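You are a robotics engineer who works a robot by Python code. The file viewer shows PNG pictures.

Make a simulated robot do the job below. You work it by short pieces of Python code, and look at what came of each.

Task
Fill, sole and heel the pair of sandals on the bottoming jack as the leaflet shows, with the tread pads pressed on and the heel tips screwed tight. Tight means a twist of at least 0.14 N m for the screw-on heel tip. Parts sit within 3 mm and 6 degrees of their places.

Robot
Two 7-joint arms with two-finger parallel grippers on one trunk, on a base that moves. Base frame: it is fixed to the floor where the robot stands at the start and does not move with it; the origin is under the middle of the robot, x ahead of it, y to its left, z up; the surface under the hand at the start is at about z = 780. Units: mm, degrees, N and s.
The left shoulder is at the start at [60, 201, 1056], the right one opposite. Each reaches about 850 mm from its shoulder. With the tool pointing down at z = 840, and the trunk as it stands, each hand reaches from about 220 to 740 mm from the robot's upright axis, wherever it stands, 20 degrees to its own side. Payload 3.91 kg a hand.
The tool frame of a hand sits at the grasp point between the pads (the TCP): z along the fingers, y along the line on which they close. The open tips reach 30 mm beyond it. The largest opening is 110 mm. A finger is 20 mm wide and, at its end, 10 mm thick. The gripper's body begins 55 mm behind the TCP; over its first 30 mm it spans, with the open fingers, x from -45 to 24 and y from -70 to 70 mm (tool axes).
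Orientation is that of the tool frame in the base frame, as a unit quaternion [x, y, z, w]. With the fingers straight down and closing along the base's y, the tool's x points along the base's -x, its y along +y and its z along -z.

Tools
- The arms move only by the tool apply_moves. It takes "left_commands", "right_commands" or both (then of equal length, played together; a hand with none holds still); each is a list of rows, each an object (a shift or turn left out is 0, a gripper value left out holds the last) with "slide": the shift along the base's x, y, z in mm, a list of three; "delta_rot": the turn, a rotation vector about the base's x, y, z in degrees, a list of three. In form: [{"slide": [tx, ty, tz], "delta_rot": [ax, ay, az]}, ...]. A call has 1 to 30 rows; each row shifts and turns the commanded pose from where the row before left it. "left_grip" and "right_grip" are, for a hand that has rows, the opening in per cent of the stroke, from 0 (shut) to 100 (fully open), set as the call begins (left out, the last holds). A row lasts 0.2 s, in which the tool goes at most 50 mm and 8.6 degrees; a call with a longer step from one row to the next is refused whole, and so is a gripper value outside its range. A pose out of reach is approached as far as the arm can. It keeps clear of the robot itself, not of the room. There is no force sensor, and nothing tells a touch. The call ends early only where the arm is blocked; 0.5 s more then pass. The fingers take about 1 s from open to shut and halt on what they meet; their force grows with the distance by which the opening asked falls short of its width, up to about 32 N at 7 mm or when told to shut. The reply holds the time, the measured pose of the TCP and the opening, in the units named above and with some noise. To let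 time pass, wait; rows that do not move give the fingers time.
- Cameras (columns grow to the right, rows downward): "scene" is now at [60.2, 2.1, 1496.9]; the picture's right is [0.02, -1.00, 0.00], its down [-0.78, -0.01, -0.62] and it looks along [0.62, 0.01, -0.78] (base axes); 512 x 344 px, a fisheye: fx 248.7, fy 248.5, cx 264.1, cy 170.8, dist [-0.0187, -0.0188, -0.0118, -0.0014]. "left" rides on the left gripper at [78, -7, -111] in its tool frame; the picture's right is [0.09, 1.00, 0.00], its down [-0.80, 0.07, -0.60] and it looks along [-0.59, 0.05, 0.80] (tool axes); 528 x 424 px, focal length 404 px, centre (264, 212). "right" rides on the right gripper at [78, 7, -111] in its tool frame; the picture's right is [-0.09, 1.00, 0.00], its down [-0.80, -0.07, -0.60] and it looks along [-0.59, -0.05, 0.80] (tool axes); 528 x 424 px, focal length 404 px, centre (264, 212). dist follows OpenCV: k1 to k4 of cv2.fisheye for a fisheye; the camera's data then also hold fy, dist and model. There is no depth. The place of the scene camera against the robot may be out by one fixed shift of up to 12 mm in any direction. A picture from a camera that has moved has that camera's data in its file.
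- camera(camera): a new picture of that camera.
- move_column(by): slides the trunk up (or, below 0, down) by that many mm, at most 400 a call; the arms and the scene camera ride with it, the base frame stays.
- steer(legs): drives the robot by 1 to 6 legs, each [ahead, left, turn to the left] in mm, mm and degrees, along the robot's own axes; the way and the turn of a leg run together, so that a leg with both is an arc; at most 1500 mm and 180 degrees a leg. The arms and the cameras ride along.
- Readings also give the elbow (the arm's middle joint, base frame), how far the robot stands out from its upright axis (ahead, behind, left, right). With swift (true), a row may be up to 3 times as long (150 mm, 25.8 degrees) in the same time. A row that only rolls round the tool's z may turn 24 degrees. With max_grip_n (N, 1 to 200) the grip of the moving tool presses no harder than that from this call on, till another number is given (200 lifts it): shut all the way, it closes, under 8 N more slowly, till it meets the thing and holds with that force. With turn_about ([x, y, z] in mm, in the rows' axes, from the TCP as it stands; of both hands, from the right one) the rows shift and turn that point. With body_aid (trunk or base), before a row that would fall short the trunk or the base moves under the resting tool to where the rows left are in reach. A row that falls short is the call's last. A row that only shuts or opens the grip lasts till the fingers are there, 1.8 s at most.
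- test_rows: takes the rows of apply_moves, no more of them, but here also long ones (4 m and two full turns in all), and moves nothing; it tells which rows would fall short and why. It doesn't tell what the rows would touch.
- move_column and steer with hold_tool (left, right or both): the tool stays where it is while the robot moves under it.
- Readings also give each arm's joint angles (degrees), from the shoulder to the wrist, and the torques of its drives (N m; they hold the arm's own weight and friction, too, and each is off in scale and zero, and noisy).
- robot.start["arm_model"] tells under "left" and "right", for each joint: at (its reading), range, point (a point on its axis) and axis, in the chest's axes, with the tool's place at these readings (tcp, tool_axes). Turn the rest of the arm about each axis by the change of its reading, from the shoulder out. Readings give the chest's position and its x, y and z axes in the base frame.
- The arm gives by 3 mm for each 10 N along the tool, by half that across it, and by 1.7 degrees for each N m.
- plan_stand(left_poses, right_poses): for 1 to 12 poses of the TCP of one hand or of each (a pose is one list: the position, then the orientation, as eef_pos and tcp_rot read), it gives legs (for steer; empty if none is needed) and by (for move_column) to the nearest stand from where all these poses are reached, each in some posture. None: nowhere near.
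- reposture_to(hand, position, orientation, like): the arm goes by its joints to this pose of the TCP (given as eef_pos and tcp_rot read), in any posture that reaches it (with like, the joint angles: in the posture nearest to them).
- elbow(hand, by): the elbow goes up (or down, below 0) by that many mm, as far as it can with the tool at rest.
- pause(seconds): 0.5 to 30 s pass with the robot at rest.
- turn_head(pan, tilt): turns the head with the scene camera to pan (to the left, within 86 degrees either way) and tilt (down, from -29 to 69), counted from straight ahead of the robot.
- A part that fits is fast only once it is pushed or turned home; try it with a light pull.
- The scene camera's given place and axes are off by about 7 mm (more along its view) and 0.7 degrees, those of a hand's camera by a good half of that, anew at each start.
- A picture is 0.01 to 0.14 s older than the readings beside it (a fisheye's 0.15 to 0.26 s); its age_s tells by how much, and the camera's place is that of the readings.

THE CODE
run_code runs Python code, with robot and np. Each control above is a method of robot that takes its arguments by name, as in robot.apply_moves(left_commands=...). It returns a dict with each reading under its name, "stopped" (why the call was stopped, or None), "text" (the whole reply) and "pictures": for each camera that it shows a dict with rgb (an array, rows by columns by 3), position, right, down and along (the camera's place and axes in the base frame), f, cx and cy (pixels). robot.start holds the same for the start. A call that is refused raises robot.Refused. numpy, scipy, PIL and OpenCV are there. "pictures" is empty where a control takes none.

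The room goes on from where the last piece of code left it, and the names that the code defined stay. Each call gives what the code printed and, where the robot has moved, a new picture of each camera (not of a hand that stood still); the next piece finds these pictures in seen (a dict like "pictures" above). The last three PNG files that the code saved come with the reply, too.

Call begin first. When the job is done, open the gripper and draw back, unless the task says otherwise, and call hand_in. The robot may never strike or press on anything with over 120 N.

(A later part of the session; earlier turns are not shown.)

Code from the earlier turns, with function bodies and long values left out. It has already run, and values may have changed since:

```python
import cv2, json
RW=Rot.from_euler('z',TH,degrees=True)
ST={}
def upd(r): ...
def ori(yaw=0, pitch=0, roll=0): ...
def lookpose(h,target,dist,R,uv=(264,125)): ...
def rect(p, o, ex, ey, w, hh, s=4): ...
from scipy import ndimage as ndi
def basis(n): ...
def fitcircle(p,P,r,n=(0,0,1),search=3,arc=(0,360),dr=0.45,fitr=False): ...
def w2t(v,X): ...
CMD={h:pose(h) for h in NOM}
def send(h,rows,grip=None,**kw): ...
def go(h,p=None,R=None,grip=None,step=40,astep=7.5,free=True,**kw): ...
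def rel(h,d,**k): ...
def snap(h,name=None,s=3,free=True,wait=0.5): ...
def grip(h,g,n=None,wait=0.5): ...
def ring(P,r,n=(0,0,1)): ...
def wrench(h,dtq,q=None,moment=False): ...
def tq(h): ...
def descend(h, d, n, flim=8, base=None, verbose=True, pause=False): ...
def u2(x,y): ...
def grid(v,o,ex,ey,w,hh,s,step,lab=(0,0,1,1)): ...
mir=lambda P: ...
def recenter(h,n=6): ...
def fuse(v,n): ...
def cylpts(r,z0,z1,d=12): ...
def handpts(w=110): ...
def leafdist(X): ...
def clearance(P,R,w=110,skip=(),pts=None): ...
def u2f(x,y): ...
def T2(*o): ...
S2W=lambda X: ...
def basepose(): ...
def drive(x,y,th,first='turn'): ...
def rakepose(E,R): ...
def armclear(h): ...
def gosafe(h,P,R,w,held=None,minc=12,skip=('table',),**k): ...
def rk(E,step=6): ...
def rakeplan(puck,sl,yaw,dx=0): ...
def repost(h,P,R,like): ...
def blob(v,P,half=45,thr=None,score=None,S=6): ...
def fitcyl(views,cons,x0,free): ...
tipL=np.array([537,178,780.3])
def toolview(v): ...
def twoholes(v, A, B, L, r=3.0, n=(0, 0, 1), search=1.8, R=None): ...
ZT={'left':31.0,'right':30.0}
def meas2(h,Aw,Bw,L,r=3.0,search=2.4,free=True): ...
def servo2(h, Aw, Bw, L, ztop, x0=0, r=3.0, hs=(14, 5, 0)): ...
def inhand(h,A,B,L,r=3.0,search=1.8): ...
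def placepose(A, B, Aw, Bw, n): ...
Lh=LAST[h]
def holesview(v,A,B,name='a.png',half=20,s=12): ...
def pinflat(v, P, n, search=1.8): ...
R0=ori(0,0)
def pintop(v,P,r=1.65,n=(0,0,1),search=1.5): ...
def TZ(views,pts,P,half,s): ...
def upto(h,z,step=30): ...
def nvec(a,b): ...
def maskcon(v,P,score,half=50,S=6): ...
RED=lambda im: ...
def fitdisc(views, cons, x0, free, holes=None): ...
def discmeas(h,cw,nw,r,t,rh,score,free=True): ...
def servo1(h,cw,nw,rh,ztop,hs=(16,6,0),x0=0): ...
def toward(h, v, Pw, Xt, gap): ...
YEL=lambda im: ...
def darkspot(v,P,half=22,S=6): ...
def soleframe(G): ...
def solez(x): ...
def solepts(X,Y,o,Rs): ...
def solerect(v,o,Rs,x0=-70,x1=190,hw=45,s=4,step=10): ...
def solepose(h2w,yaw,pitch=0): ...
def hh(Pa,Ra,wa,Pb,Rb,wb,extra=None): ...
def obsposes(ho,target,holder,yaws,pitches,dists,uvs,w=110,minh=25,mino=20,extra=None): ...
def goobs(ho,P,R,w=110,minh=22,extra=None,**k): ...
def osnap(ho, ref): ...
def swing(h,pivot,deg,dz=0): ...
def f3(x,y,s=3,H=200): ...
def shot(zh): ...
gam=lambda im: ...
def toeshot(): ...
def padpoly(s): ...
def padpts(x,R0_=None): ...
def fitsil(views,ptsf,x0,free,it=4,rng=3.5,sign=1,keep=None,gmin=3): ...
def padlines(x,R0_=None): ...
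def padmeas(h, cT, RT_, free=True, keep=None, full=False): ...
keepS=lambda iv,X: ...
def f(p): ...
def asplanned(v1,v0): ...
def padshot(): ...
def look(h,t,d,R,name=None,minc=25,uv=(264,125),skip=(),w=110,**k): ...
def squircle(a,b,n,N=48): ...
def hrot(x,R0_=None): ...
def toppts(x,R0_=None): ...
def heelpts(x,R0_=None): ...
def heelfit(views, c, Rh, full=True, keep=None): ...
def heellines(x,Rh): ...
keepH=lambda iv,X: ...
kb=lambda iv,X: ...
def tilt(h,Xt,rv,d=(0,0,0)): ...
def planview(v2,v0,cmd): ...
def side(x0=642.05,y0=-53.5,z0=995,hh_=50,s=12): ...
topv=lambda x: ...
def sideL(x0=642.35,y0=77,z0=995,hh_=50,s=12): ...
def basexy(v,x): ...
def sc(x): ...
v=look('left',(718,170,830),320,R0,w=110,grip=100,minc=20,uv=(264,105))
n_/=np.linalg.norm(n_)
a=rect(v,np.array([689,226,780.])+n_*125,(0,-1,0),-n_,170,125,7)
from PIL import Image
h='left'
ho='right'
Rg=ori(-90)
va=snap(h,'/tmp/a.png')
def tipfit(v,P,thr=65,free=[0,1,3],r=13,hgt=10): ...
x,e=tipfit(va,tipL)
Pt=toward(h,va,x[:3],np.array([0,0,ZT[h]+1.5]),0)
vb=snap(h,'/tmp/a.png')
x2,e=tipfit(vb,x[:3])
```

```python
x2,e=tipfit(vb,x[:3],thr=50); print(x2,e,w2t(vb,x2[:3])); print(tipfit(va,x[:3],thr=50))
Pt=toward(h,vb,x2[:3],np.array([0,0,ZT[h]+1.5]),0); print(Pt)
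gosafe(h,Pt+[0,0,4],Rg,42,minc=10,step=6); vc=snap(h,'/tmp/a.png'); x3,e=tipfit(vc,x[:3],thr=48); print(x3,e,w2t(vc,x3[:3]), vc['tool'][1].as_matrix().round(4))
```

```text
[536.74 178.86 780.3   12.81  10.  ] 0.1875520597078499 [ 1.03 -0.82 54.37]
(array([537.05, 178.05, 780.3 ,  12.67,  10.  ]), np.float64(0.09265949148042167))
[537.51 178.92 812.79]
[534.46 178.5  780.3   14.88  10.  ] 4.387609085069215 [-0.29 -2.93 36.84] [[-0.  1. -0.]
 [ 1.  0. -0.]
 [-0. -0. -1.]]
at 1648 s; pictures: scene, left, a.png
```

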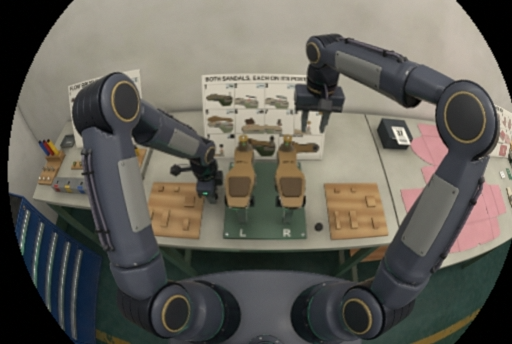

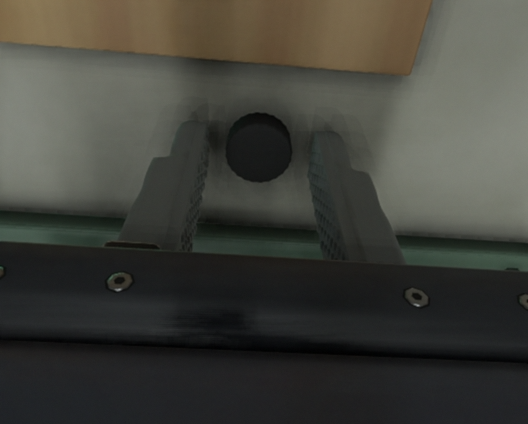

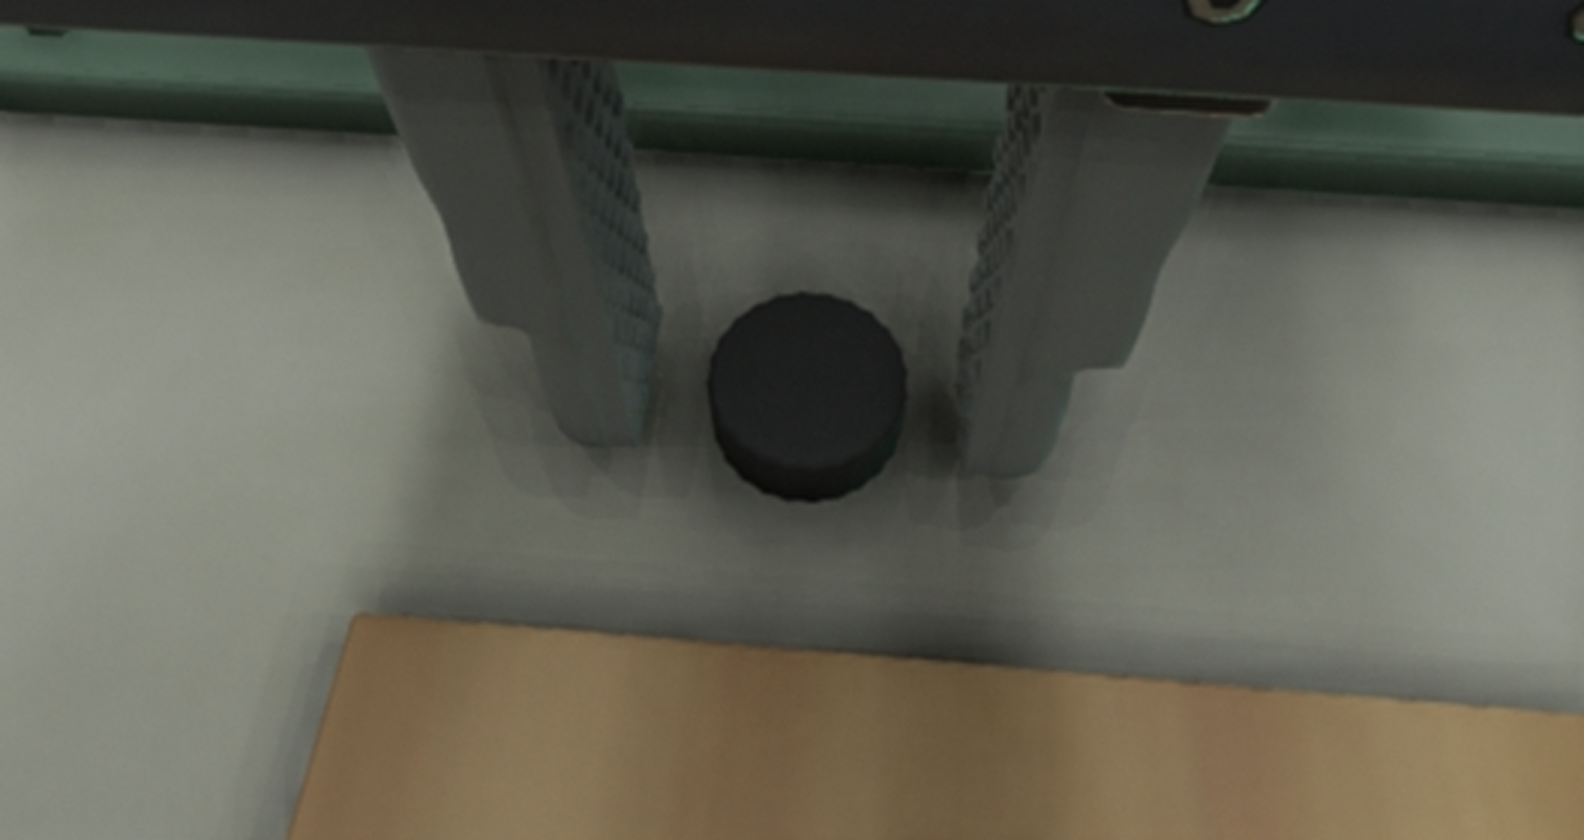

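```python
def cylp(x): return np.vstack([ring(x[:3],x[3])[::2],ring(x[:3]+[0,0,x[4]],x[3])[::2]])
print(len(ring(np.zeros(3),1)))
def cylp(x):
    a=np.radians(np.arange(0,360,6)); c=np.c_[np.cos(a),np.sin(a),0*a]*x[3]+x[:3]; return np.vstack([c,c+[0,0,x[4]]])
for vv in (va,vb,vc):
    y=fitsil([vv],cylp,[537.2,178.5,780.3,12.8,10],[0,1,3],sign=1,gmin=1.5); print(y,w2t(vv,y[0][:3]))
print(fitsil([va,vb,vc],cylp,[537.2,178.5,780.3,12.8,10],[0,1,2,3,4],sign=1,gmin=1.5))
```

```text
41
(array([537.07, 177.92, 780.3 ,  12.66,  10.  ]), 0.09, 64) [-17.23   1.83  98.81]
(array([536.81, 178.76, 780.3 ,  12.63,  10.  ]), 0.16, 66) [ 0.93 -0.75 54.37]
(array([537.1 , 178.19, 780.3 ,  12.7 ,  10.  ]), 0.18, 66) [-0.61 -0.29 36.84]
(array([536.94, 179.35, 782.82,  12.57,   9.39]), 0.38, 196)
at 1648 s; pictures: none, as the robot has not moved
```

```python
rel(h,[-0.2,-0.3,0]); descend(h,[0,0,-1],4,flim=3); vd=snap(h)
y=fitsil([vd],cylp,[537.2,178.5,780.3,12.8,10],[0,1,3],sign=1,gmin=1.5); print(y,w2t(vd,y[0][:3]))
```

```text
[537.31 178.62 815.79] res [ 0.28  0.74 -0.29] F [-0.4 -0.3  0.9]
[537.31 178.62 814.79] res [-0.05  0.44 -0.89] F [-0.3 -0.1  1.8]
[537.31 178.62 813.79] res [-1.45  0.44 -0.49] F [-0.4 -0.3  2.6]
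[537.31 178.62 812.79] res [-1.09  0.52  1.21] F [-0.4 -0.   1.5]
(array([536.89, 177.65, 780.3 ,  12.76,  10.  ]), 0.17, 68) [-0.85  0.12 32.69]
at 1651 s; pictures: scene, left
```

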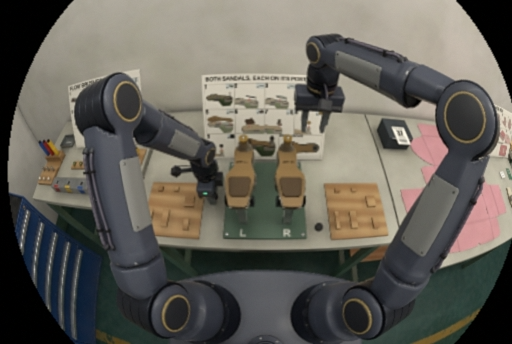

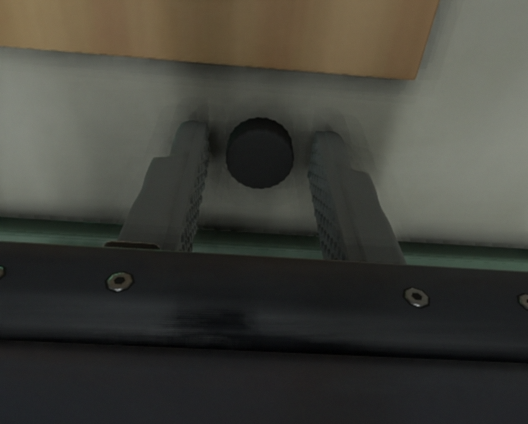

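```python
rel(h,[0,-0.7,0]); vd=snap(h)
y=fitsil([vd],cylp,[537.2,178.5,780.3,12.8,10],[0,1,3],sign=1,gmin=1.5); print(y,w2t(vd,y[0][:3]))
cT=w2t(vd,y[0][:3])
print(grip(h,0,n=7,wait=0.8)); print(grip(h,0,n=15)); ve=snap(h,free=False)
rel(h,[0,0,6]); rel(h,[0,8,50]); vf=snap(h,'/tmp/a.png'); print(ST[h+'_gripper_width'])
```

```text
(array([537.34, 178.1 , 780.3 ,  12.7 ,  10.  ]), 0.18, 68) [ 0.37  0.27 32.53]
25.3
25.2
25.2
at 1659 s; pictures: scene, left, a.png
```

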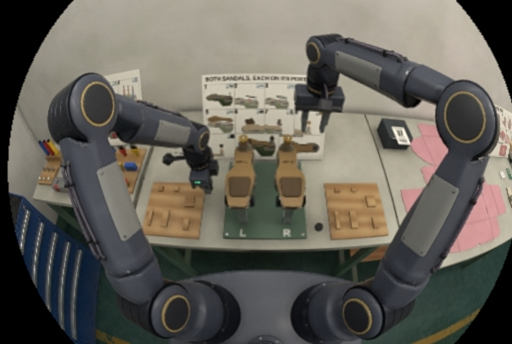

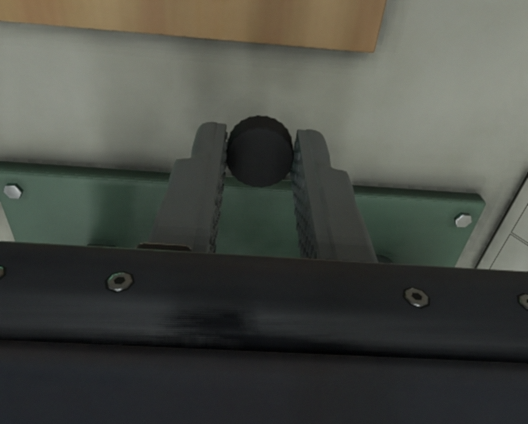

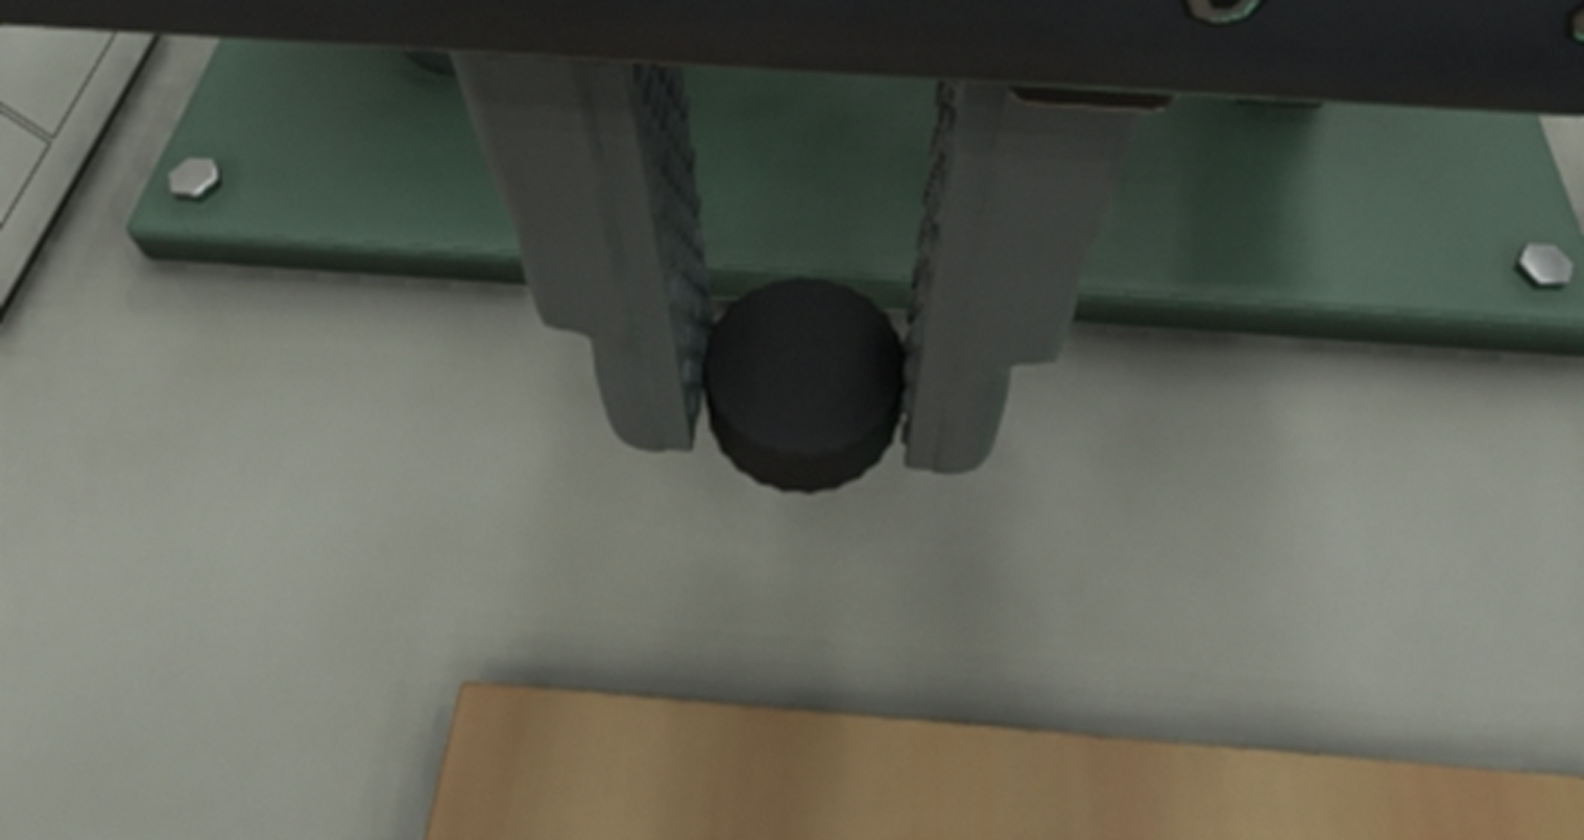

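```python
def cylt(x):
    a=np.radians(np.arange(0,360,6)); c=np.c_[np.cos(a),np.sin(a),0*a]*x[3]+x[:3]; return np.vstack([c,c-[0,0,x[4]]])
def tipin(v,z,r=12.7,free=[0,1]):
    return fitsil([toolview(v)],cylt,[0.3,0,z,r,10],free,sign=1,gmin=1.5,keep=lambda iv,X:abs(X[1])<11)
print(tipin(vd,32.53),tipin(ve,32.53),tipin(vf,32.53),tipin(vf,32.53,free=[0,1,4]))
gosafe(h,np.array([540,200,1020.]),Rg,26)
gosafe(h,np.array([620,150,1030.]),R0,26)
bt=np.array(Lh['bolt']); print(bt)
cu=tipin(vf,32.53)[0][:3]
Pp=np.array([642.3,76.4,956.9])-R0.apply(cu)
gosafe(h,Pp+[28,0,25],R0,26); gosafe(h,Pp+[24,0,3],R0,26,minc=2); v0=snap(h,'/tmp/a.png'); print(tipin(v0,32.53), ST['left_joint angles'])
```

```text
(array([ 0.36,  0.24, 32.53, 12.7 , 10.  ]), 0.17, 40) (array([-0.05,  0.06, 32.53, 12.7 , 10.  ]), 0.15, 40) (array([-0.11,  0.09, 32.53, 12.7 , 10.  ]), 0.22, 40) (array([-0.08,  0.08, 32.53, 12.7 , 10.09]), 0.2, 40)
[642.2  77.2 956.9]
(array([ 0.1 ,  0.04, 32.53, 12.7 , 10.  ]), 0.24, 37) [-28.7, 49.9, -18.2, 67.2, -5.9, 70.2, 17.9]
at 1666 s; pictures: scene, left, a.png
```

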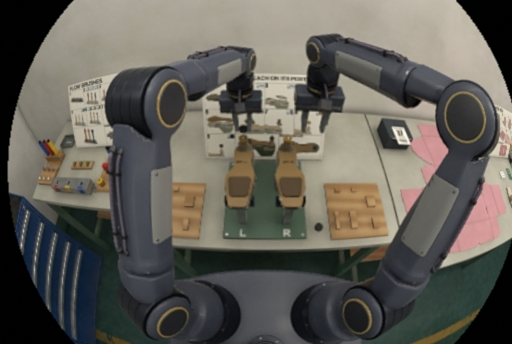

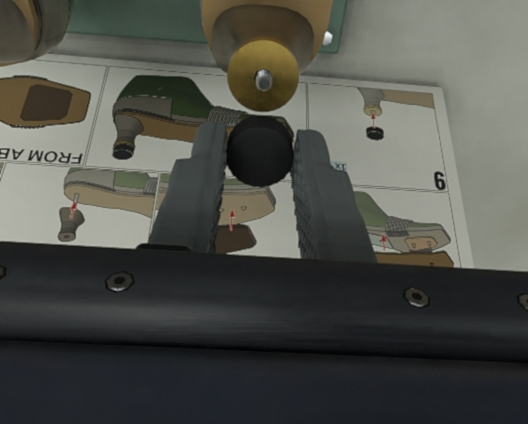

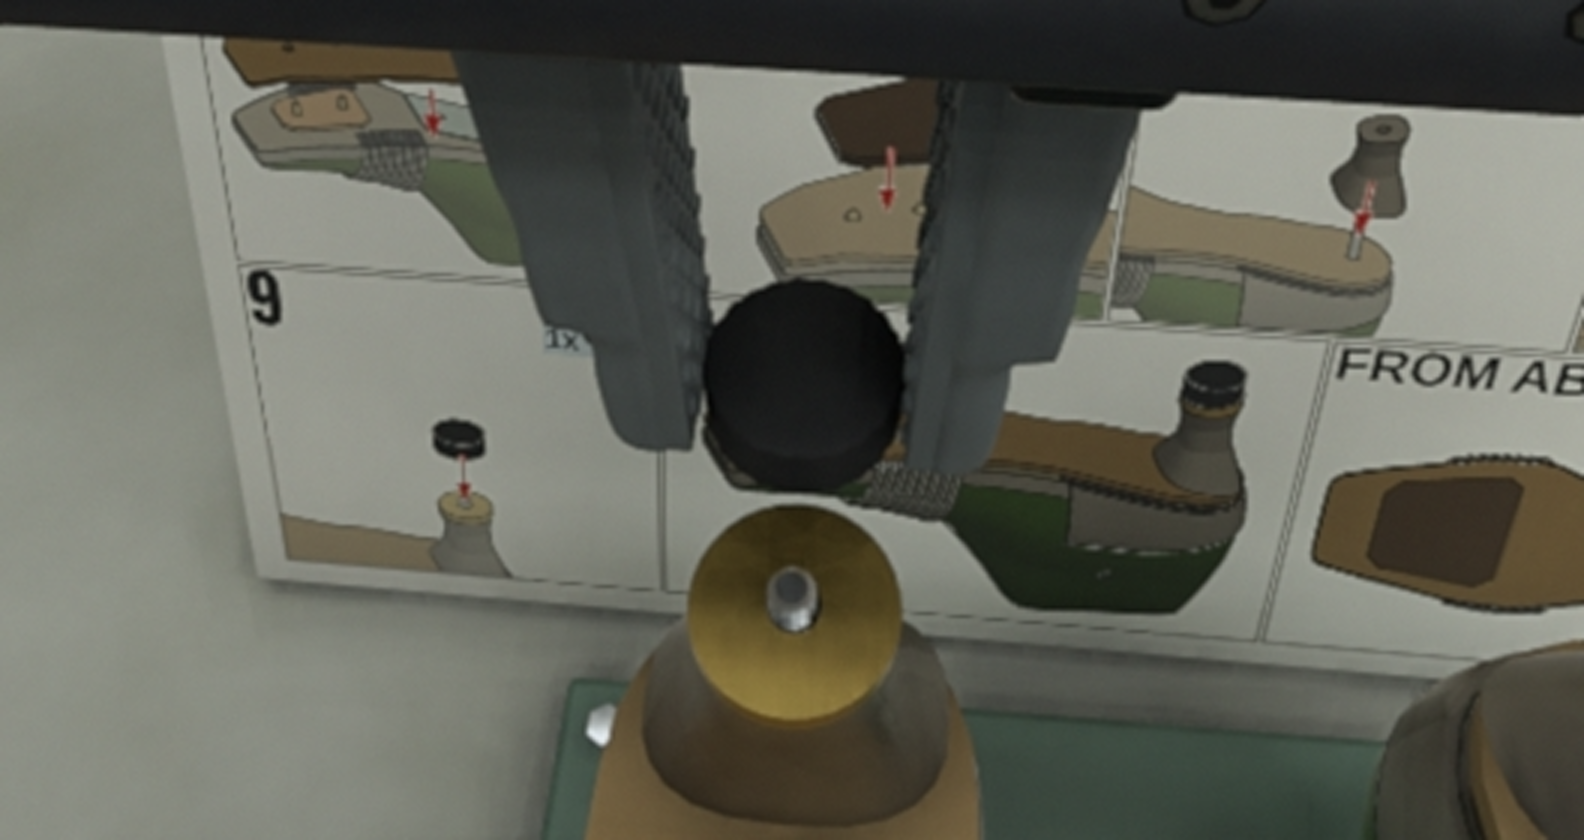

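```python
rb=fitcircle(v0,[642.3,76.4,956.9],2.1,search=2,dr=0.35); rw=fitcircle(v0,[642.3,76.4,951.3],13.4,search=2,fitr=True); print(rb,rw)
xH=np.array([*rb[0][:2],946.4,0.5,0,0]); b0=basexy(v0,xH); print(b0)
a=rect(v0,(rb[0][0]+16,rb[0][1]+16,956.9),(0,-1,0),(-1,0,0),32,32,25).copy()
cv2.circle(a,(400,400),int(2.1*25),(255,0,0),1); Image.fromarray(a).save('/tmp/a.png')
Ro=ori(90,66); Po=lookpose(ho,np.array([642.3,76.4,965]),232,Ro,(288,100)); print(Po)
Pb=np.array([642.3,76.4,984.])
for yaw in range(-180,181,30): print(yaw,hh(Pb,ori(yaw),45,Po,Ro,110),clearance(Pb,ori(yaw),45,skip=('boltL',)))
```

```text
(array([641.76,  76.64, 956.9 ]), 2.1, np.float64(6.945549012150591)) (array([641.6 ,  76.37, 951.3 ]), np.float64(13.370477541704886), np.float64(10.233225636490065))
(array([642.15,  76.54, 946.4 ,   0.5 ,   0.  ,   0.  ]), 0.18, 40)
[ 653.77  -20.29 1002.93]
-180 42.3 (31.1, 'wbL')
-150 50.9 (19.5, 'wbL')
-120 51.2 (15.6, 'wbL')
-90 53.4 (15.7, 'wbL')
-60 40.2 (15.6, 'wbL')
-30 41.1 (19.5, 'wbL')
0 42.3 (31.1, 'wbL')
30 50.9 (19.5, 'wbL')
60 51.2 (15.6, 'wbL')
90 45.1 (15.7, 'wbL')
120 40.2 (15.6, 'wbL')
150 41.1 (19.5, 'wbL')
180 42.3 (31.1, 'wbL')
at 1666 s; pictures: a.png
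```

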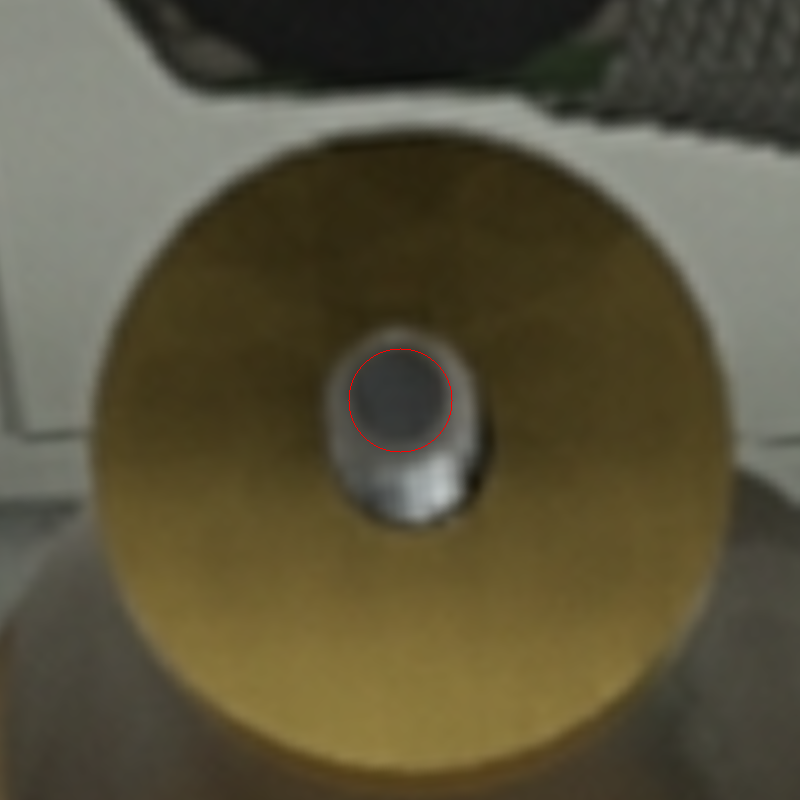

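```python
print(goobs(ho,np.array([610,-160,1060.]),ori(90,45),grip=100))
print(goobs(ho,Po,Ro)); vo=snap(ho)
btv=np.array([641.85,76.64,956.9]); cu=np.array([0.0,0.06,32.53])
P1=toward(h,v0,btv,cu,0); print(P1)
go(h,P1+[0,0,3]); go(h,P1+[0,0,2.2]); v1=snap(h,'/tmp/a.png')
b1=basexy(planview(v1,v0,(P1+[0,0,2.2],R0)),b0[0]); print(b1, b1[0][:2]-b0[0][:2])
def sideT(x0,y0,z0=975,hh_=45,s=16,sg=1):
    q=osnap(ho,vo); a=rect(q,(x0-25*sg,y0,z0),(sg,0,0),(0,0,-1),50,hh_,s).copy(); return a,q
a,q=sideT(642.3,76.4); Image.fromarray(gam(a) if 'gam' in globals() else a).save('/tmp/b.png')
```

```text
67.0
39.6
[642.13  75.9  990.26]
(array([642.21,  76.94, 946.4 ,   0.5 ,   0.  ,   0.  ]), 0.14, 29) [0.06 0.4 ]
at 1674 s; pictures: scene, right, left, a.png, b.png
```

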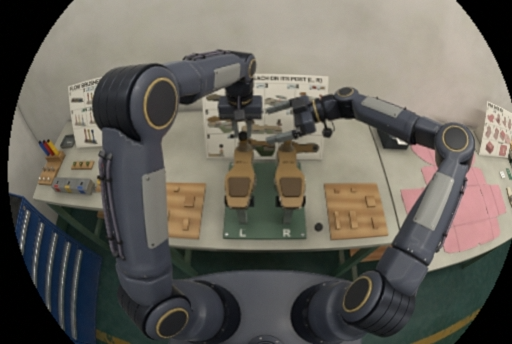

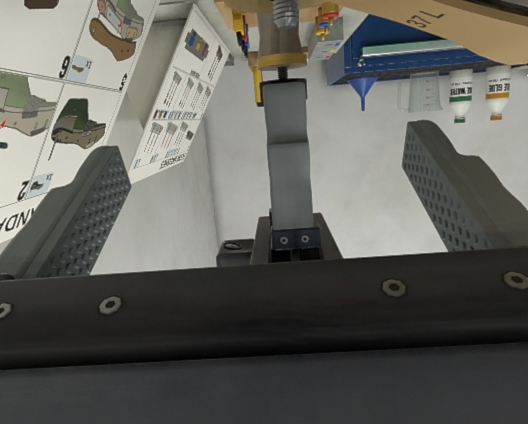

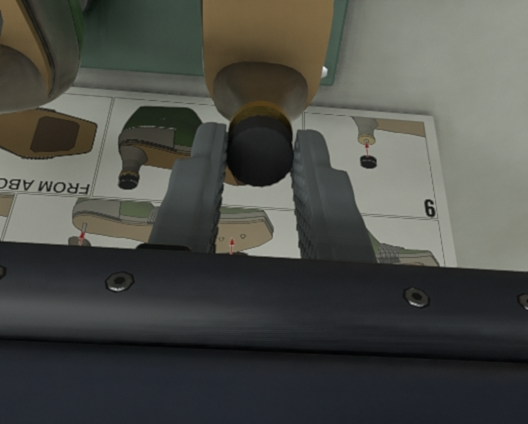

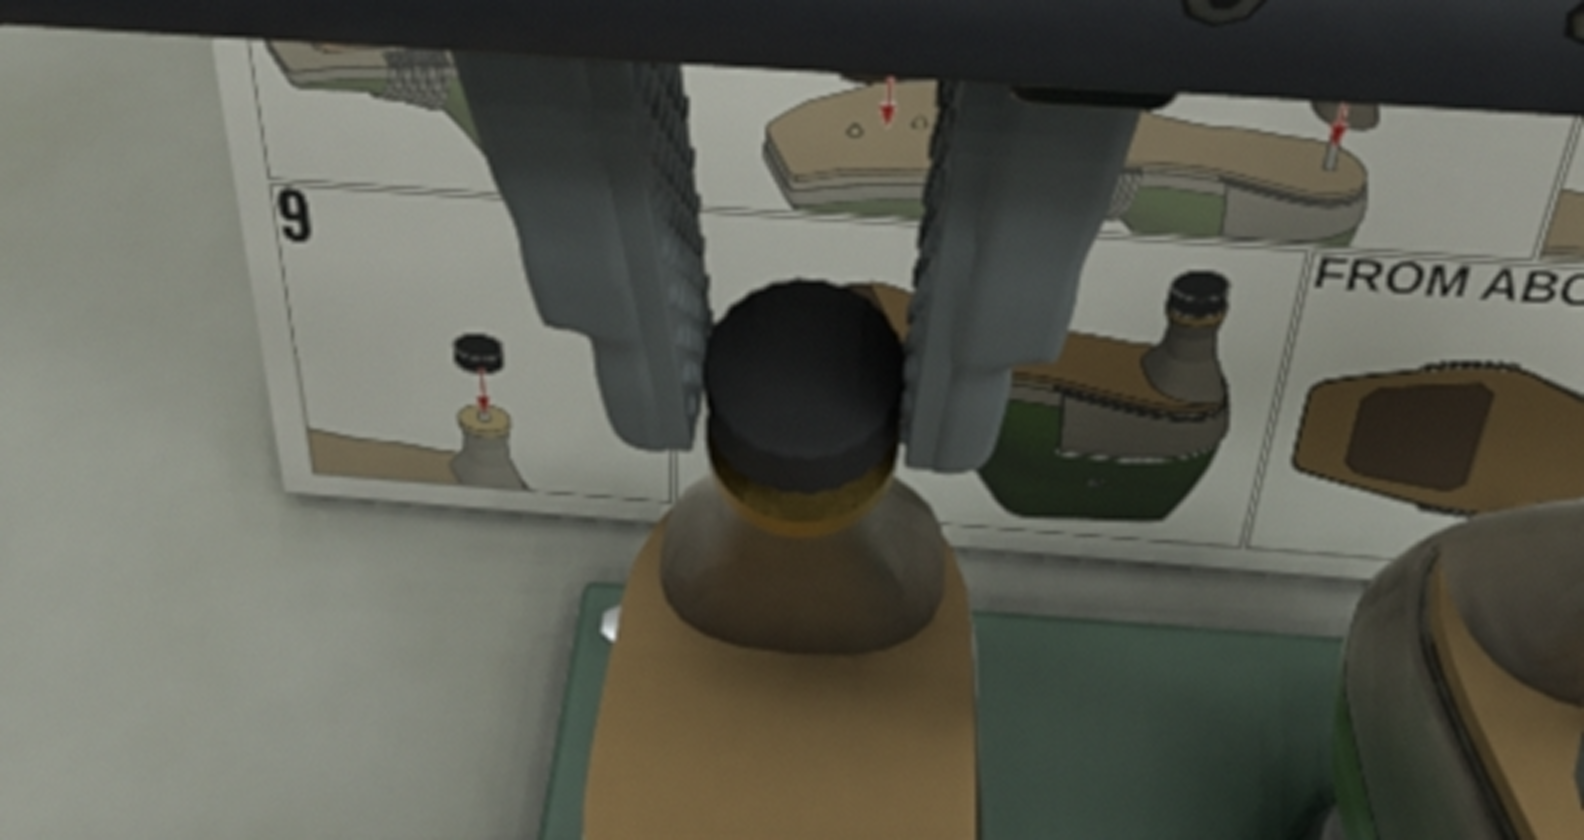

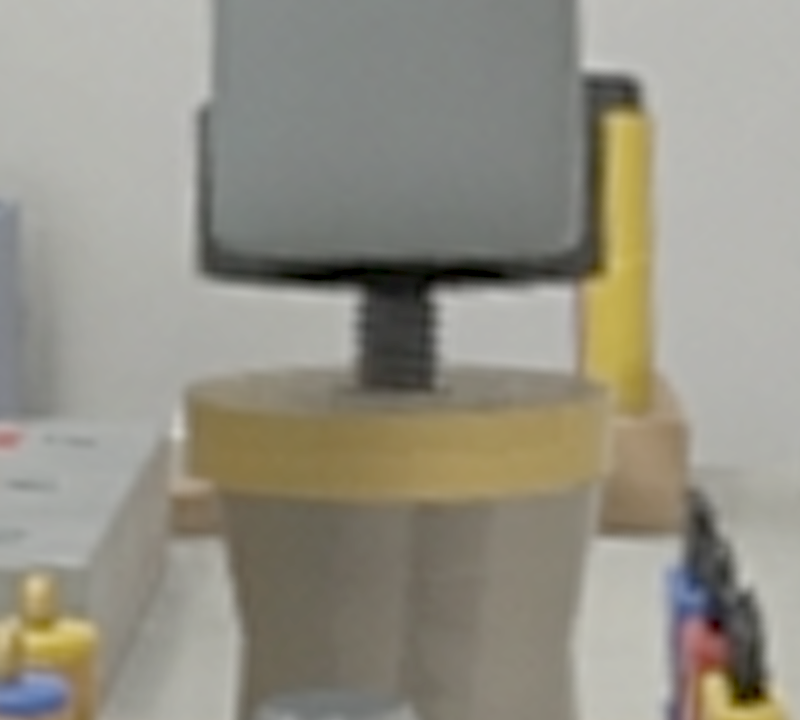

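```python
YAW={'left':0.,'right':0.}
def rollto(h,yaw,dz=0,step=8,dxy=(0,0),**kw):
    d=yaw-YAW[h]; n=max(1,int(np.ceil(abs(d)/step))); s=RW.apply([dxy[0],dxy[1],dz])/n
    rows=[{'slide':list(map(float,s)),'delta_rot':[0.,0.,float(d/n)]} for _ in range(n)]
    r=send(h,rows,**kw)
    if r.get('bad'): raise RuntimeError('roll stopped')
    YAW[h]=yaw; return r
rel(h,[0,0.3,3])
for d in (145,-185):
    print(robot.test_rows(left_commands=[{'delta_rot':[0,0,d/4]}]*4)['text'])
ims=[];runs=[]
for yaw in (45,90,135):
    rollto(h,yaw,step=15) if False else rollto(h,yaw)
    v=snap(h); a,q=sideT(642.3,76.4,s=10); ims.append(a); runs.append((yaw,v,q))
    print(yaw,ST['left_joint angles'],v['res'])
Image.fromarray(np.hstack(ims)).save('/tmp/b.png')
```

```text
every row is in reach
every row is in reach
45 [-37.1, 48.2, -30.2, 73.7, 2.8, 67.6, 58.4] [-0.43  0.54 -1.87  0.07  0.21 -0.06]
90 [-42.3, 51.1, -40.3, 73.6, 11.3, 68.4, 98.1] [-0.11 -0.31 -1.51  0.28  0.23  0.04]
135 [-46.8, 54.6, -50.2, 73.8, 20.2, 69.7, 137.3] [-0.47 -1.1   0.08  0.22 -0.02 -0.08]
at 1681 s; pictures: scene, left, b.png
```

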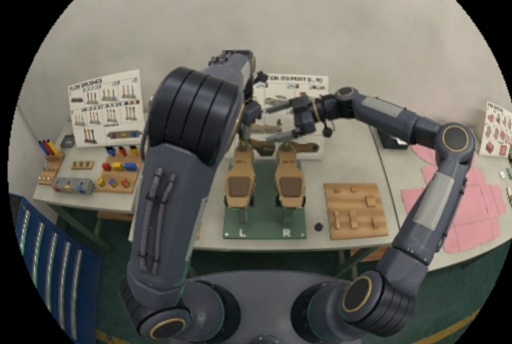

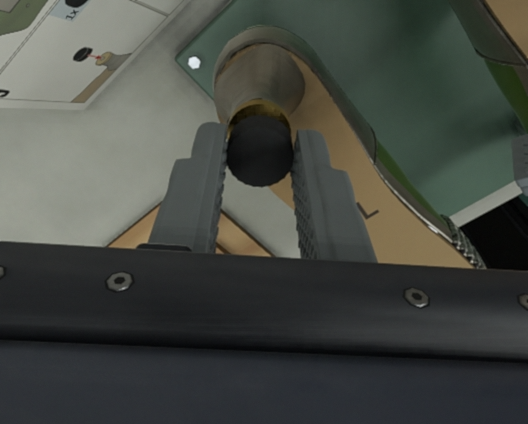

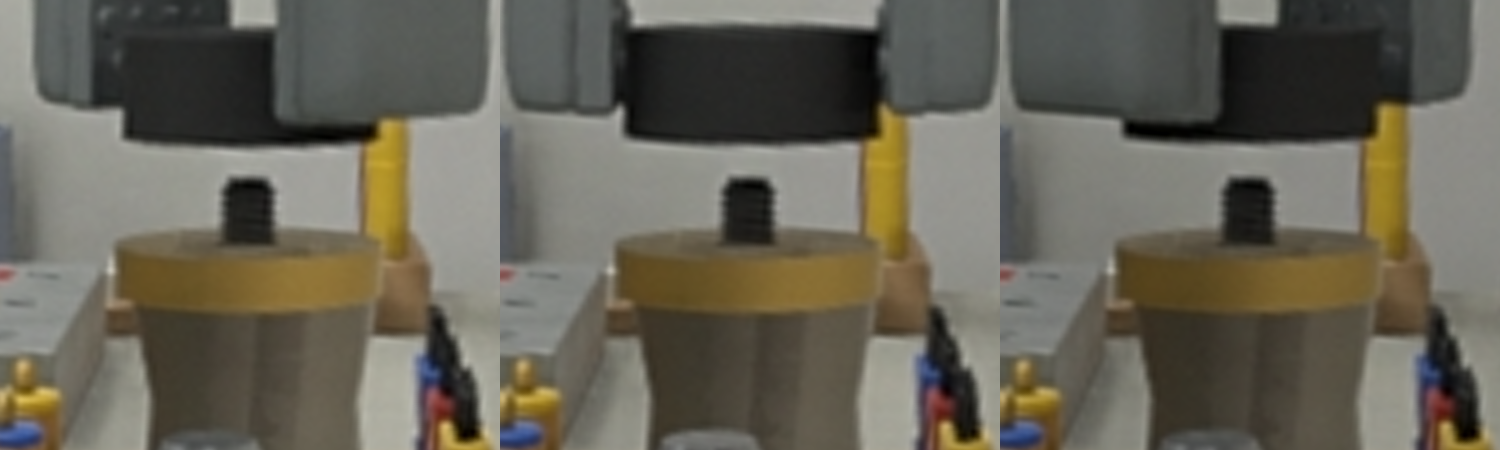

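```python
def sidemeas(q,x0,y0,sg=1,zlo=946,zhi=975):
    s=20; a=rect(q,(x0-25*sg,y0,zhi),(sg,0,0),(0,0,-1),50,zhi-zlo,s).astype(float); g=ndi.gaussian_filter(a.mean(-1),2)
    # underside (near rim) from the columns beside the bolt
    col=np.r_[g[:,int(16.5*s):int(20*s)].T,g[:,int(30*s):int(33.5*s)].T].mean(0); gr=np.gradient(col); j=gr.argmax(); zr=zhi-j/s
    row=g[j-int(1.25*s):j-int(.85*s)].mean(0); d=np.gradient(row); l=int(9*s)+d[int(9*s):int(16*s)].argmin(); r_=int(34*s)+d[int(34*s):int(41*s)].argmax()
    return np.array([sg*((l+r_)/2/s-25)+x0,zr,(r_-l)/s])
def washmeas(v,ztop):
    # washer centre in tool axes from its near rim (lower silhouette and top edge)
    tv=toolview(v); c=fitcircle(tv,[0,0,ztop],13.4,search=2.5,arc=ARC)
    return c
ex,ey,n=basis((0,0,1)); print(ex,ey)
for yaw,v,q in runs: print(yaw,sidemeas(q,642.3,76.4))
ims=[]
for yaw in (90,45,0,-45,-90,-135,-180):
    rollto(h,yaw); v=snap(h); a,q=sideT(642.3,76.4,s=8); ims.append(a); runs.append((yaw,v,q))
    print(yaw,ST['left_joint angles'],sidemeas(q,642.3,76.4),ST.get('left_elbow'))
Image.fromarray(np.vstack([np.hstack(ims[:4]),np.hstack(ims[3:])])).save('/tmp/b.png')
```

```text
[1. 0. 0.] [0. 1. 0.]
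45 [642.27 960.5   25.35]
90 [642.52 960.65  25.75]
135 [642.3  960.75  25.3 ]
90 [-41.8, 50.9, -39.6, 73.6, 10.8, 68.4, 98.5] [642.6 960.4  25.7] [352.5, 76.0, 1315.9]
45 [-36.9, 48.1, -29.9, 73.9, 2.8, 67.4, 58.7] [642.57 960.7   25.75] [345.8, 101.2, 1319.4]
0 [-31.2, 46.2, -19.2, 73.9, -6.0, 67.5, 19.5] [642.52 960.2   25.75] [343.9, 129.4, 1318.7]
-45 [-25.0, 45.2, -8.6, 73.8, -13.8, 68.5, -20.6] [642.25 959.8   25.4 ] [342.7, 156.5, 1313.5]
-90 [-19.1, 44.9, 1.5, 73.7, -21.2, 70.0, -60.7] [642.57 960.65  25.75] [345.1, 180.8, 1307.7]
-135 [-13.4, 45.4, 11.3, 73.8, -28.0, 71.7, -101.8] [642.52 960.3   25.75] [341.1, 205.7, 1297.0]
-180 [-9.2, 46.3, 18.8, 73.9, -33.6, 73.3, -143.3] [642.8 960.2  25.4] [342.4, 220.1, 1293.6]
at 1695 s; pictures: scene, left, b.png
```

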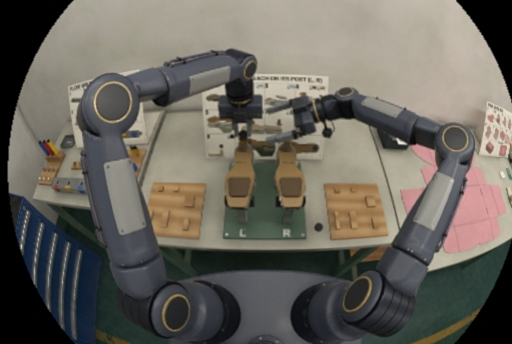

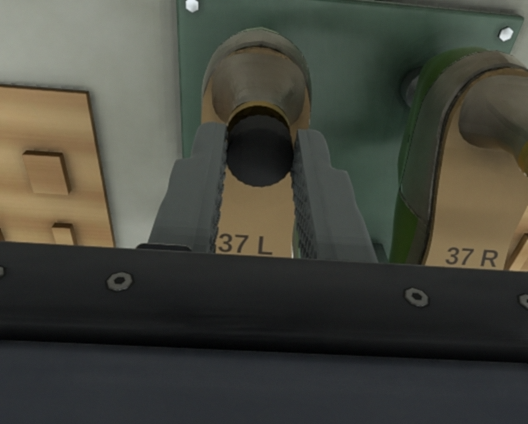

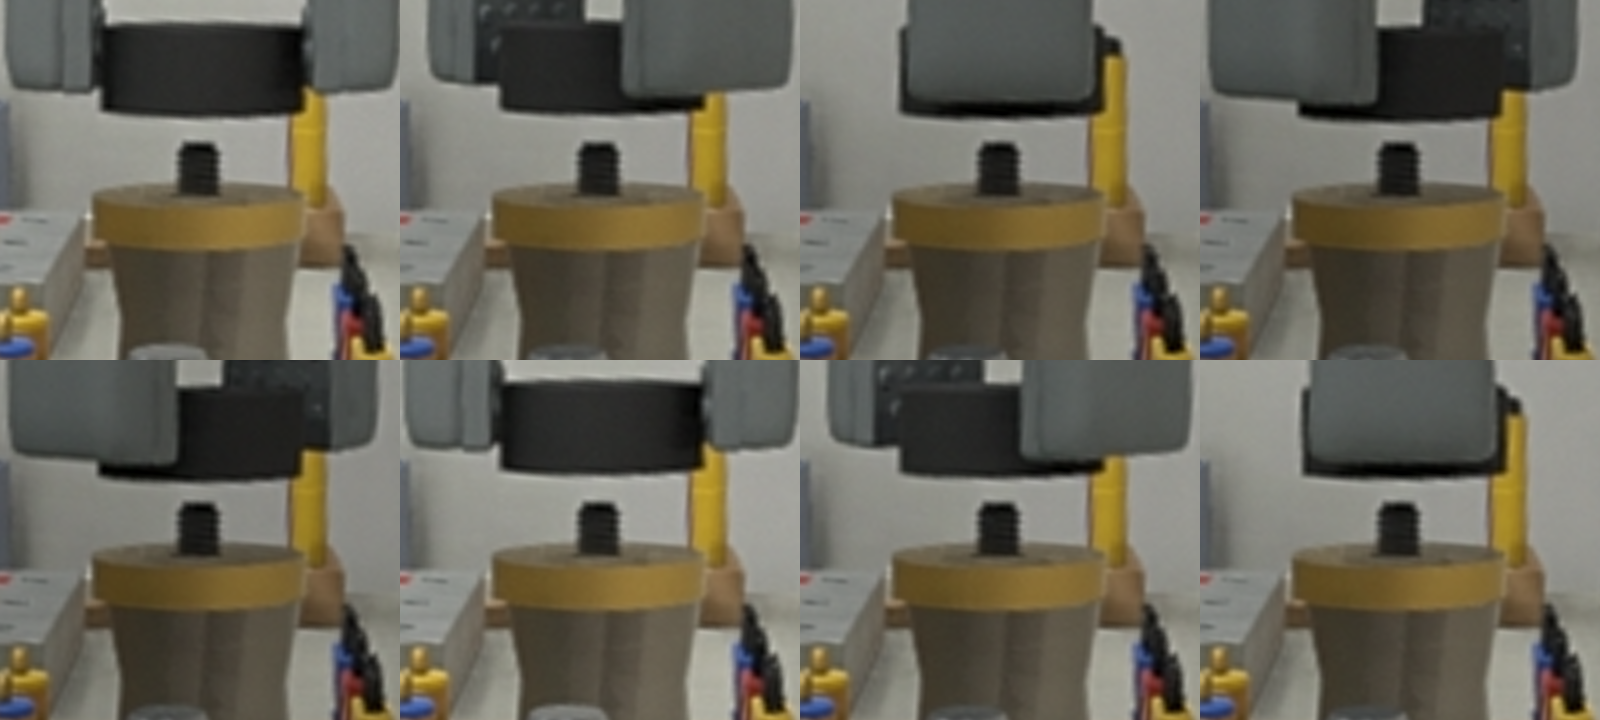

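```python
def washfit(v,gap,zu=32.53):
    tv=toolview(v); zt=zu+gap
    c,r_,sc=fitcircle(tv,[0,0,zt],13.4,search=2,arc=(-62,62))
    def wp(x):
        a=np.radians(np.arange(0,360,6)); cc=np.c_[np.cos(a),np.sin(a),0*a]*13.4+x[:3]; return np.vstack([cc,cc+[0,0,5]])
    y=fitsil([tv],wp,[0,0,zt],[0,1],sign=0,gmin=1.0,rng=2.5,keep=lambda iv,X:X[0]>5)
    return c,y
for yaw,v,q in runs:
    m=sidemeas(q,642.3,76.4); gap=m[1]+0.8-950.6
    c,y=washfit(v,gap); R=ori(yaw)
    print(yaw,m, R.apply([*c[:2],0])[:2].round(2), R.apply([*y[0][:2],0])[:2].round(2),y[1:])
ims=[gam(np.ascontiguousarray(cv2.resize(v['rgb'][85:200,205:320],None,fx=3,fy=3,interpolation=cv2.INTER_CUBIC))) for _,v,_ in runs]
Image.fromarray(np.vstack([np.hstack(ims[:5]),np.hstack(ims[5:])])).save('/tmp/b.png')
```

```text
45 [642.27 960.5   25.35] [-0.22  0.85] [-0.42  0.71] (0.13, 18)
90 [642.52 960.65  25.75] [-0.52  0.99] [0.12 0.71] (0.11, 15)
135 [642.3  960.75  25.3 ] [-0.37  0.64] [-0.06  0.21] (0.61, 17)
90 [642.6 960.4  25.7] [-0.58  0.48] [0.08 0.22] (0.17, 16)
45 [642.57 960.7   25.75] [-0.46  1.12] [0.12 0.06] (0.45, 13)
0 [642.52 960.2   25.75] [-0.39  0.81] [-0.49  0.54] (0.25, 17)
-45 [642.25 959.8   25.4 ] [-0.   0.5] [ 1.42 -0.71] (0.08, 20)
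-90 [642.57 960.65  25.75] [-0.42 -0.1 ] [0.3  0.48] (0.39, 12)
-135 [642.52 960.3   25.75] [-0.59 -0.01] [0.15 0.53] (0.46, 19)
-180 [642.8 960.2  25.4] [-1.06  0.59] [-0.57  1.19] (0.32, 16)
at 1695 s; pictures: b.png
```

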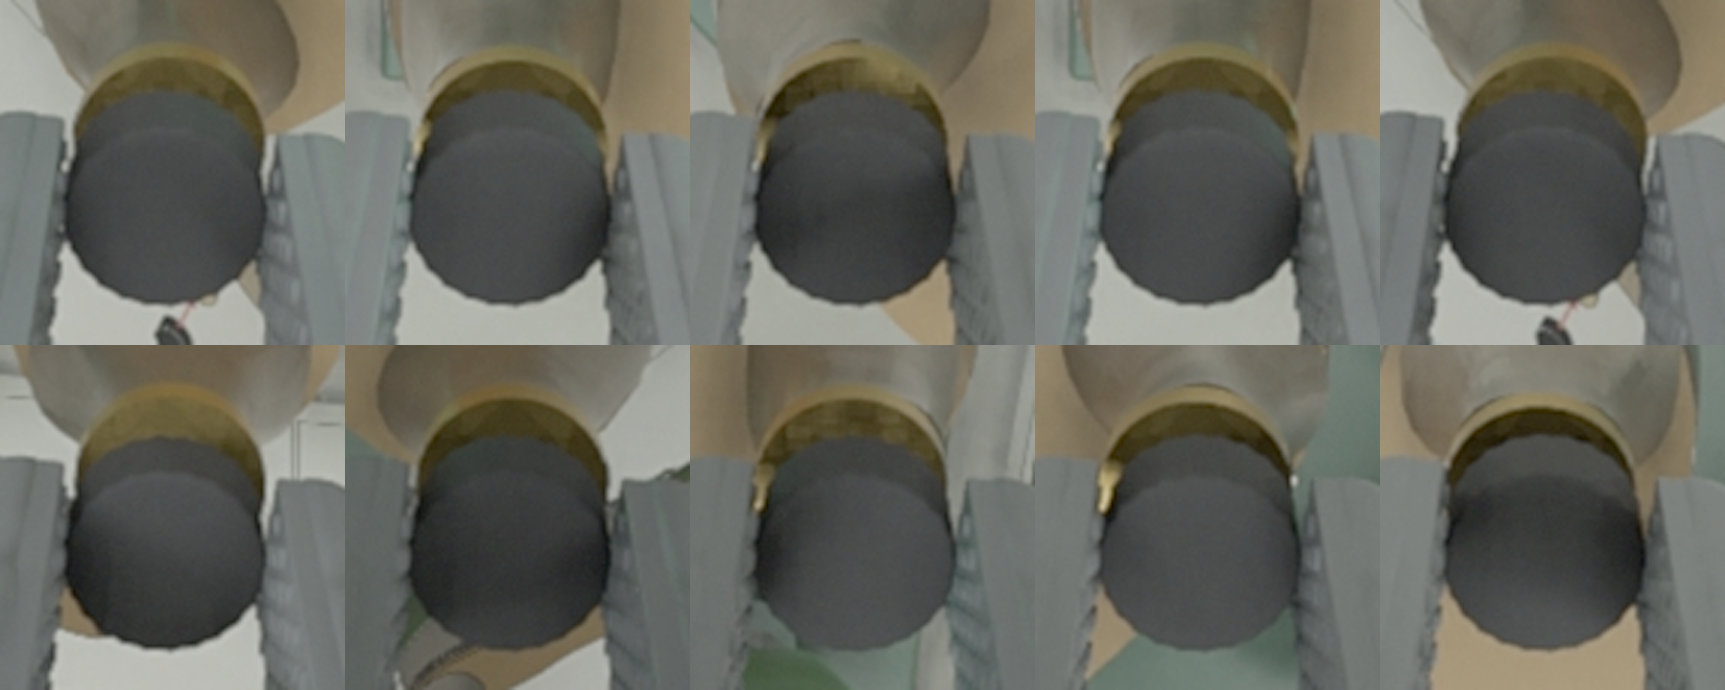

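```python
def chk(x0=642.3,y0=76.4,sg=1,zw=950.6,zu=32.53,free=True):
    v=snap(h,free=free); a,q=sideT(x0,y0,s=10,sg=sg); m=sidemeas(q,x0,y0,sg); gap=m[1]+0.8-zw
    c,y=washfit(v,gap,zu); R=ori(YAW[h]); print('yaw',YAW[h],'side',m,'gap',round(gap,2),'washer',R.apply([*c[:2],0])[:2].round(2)); return v,a
rollto(h,0,dxy=(-0.3,0.75)); chk()
rollto(h,90); chk()
rollto(h,140); v,a=chk(); Image.fromarray(a).save('/tmp/b.png'); print(ST['left_joint angles'],CMD[h][0])
```

```text
yaw 0 side [642.3  960.65  25.4 ] gap 10.85 washer [-0.1   0.53]
yaw 90 side [642.3  960.65  25.3 ] gap 10.85 washer [-0.47  0.49]
yaw 140 side [642.3  960.25  25.4 ] gap 10.45 washer [-0.49  0.64]
[-47.0, 54.8, -50.8, 73.8, 20.9, 69.8, 141.9] [641.83  76.95 995.46]
at 1706 s; pictures: scene, left, b.png
```

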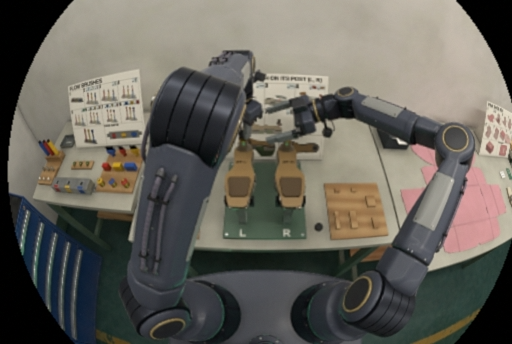

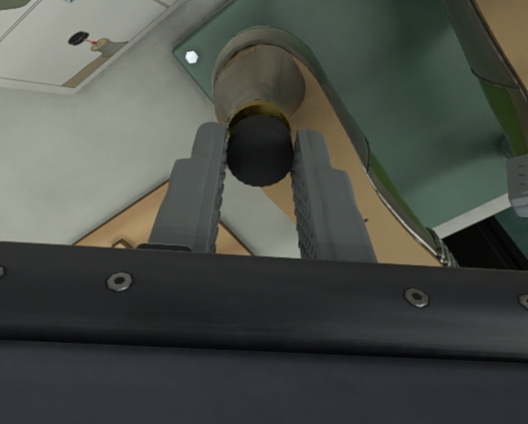

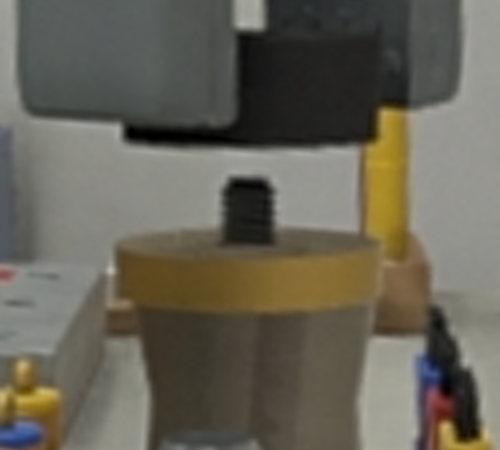

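```python
rel(h,[-0.1,0.4,-2]); chk(); t0=tq(h); ims=[]
for i in range(8):
    rel(h,[0,0,-0.7],free=False); upd(robot.pause(seconds=.5)); F=wrench(h,tq(h)-t0)
    a,q=sideT(642.3,76.4,s=8); ims.append(a); print(CMD[h][0][2],F.round(1),sidemeas(q,642.3,76.4,zlo=953.5))
    if F[2]>3.5: break
while len(ims)<8: ims.append(ims[0]*0)
Image.fromarray(np.vstack([np.hstack(ims[:4]),np.hstack(ims[4:])])).save('/tmp/b.png')
```

```text
yaw 140 side [642.4  958.55  25.7 ] gap 8.75 washer [-0.54  0.4 ]
992.7622901147689 [ 0.1 -0.1  0. ] [642.62 957.65  25.25]
992.0622901147689 [ 0.1 -0.1 -0.1] [642.57 957.    25.25]
991.3622901147688 [-0.6  0.4 -0.1] [642.52 956.05  25.35]
990.6622901147688 [-0.4  0.3 -2.2] [642.42 954.6   25.25]
989.9622901147687 [-0.4  0.7 -3.2] [642.42 954.45  25.25]
989.2622901147687 [-0.6  0.6  1.6] [642.6  954.45  25.6 ]
988.5622901147686 [-0.4  0.4  2.7] [642.42 954.5   25.35]
987.8622901147686 [-0.8  0.6  5.9] [642.6 954.5  25.6]
at 1714 s; pictures: scene, left, b.png
```

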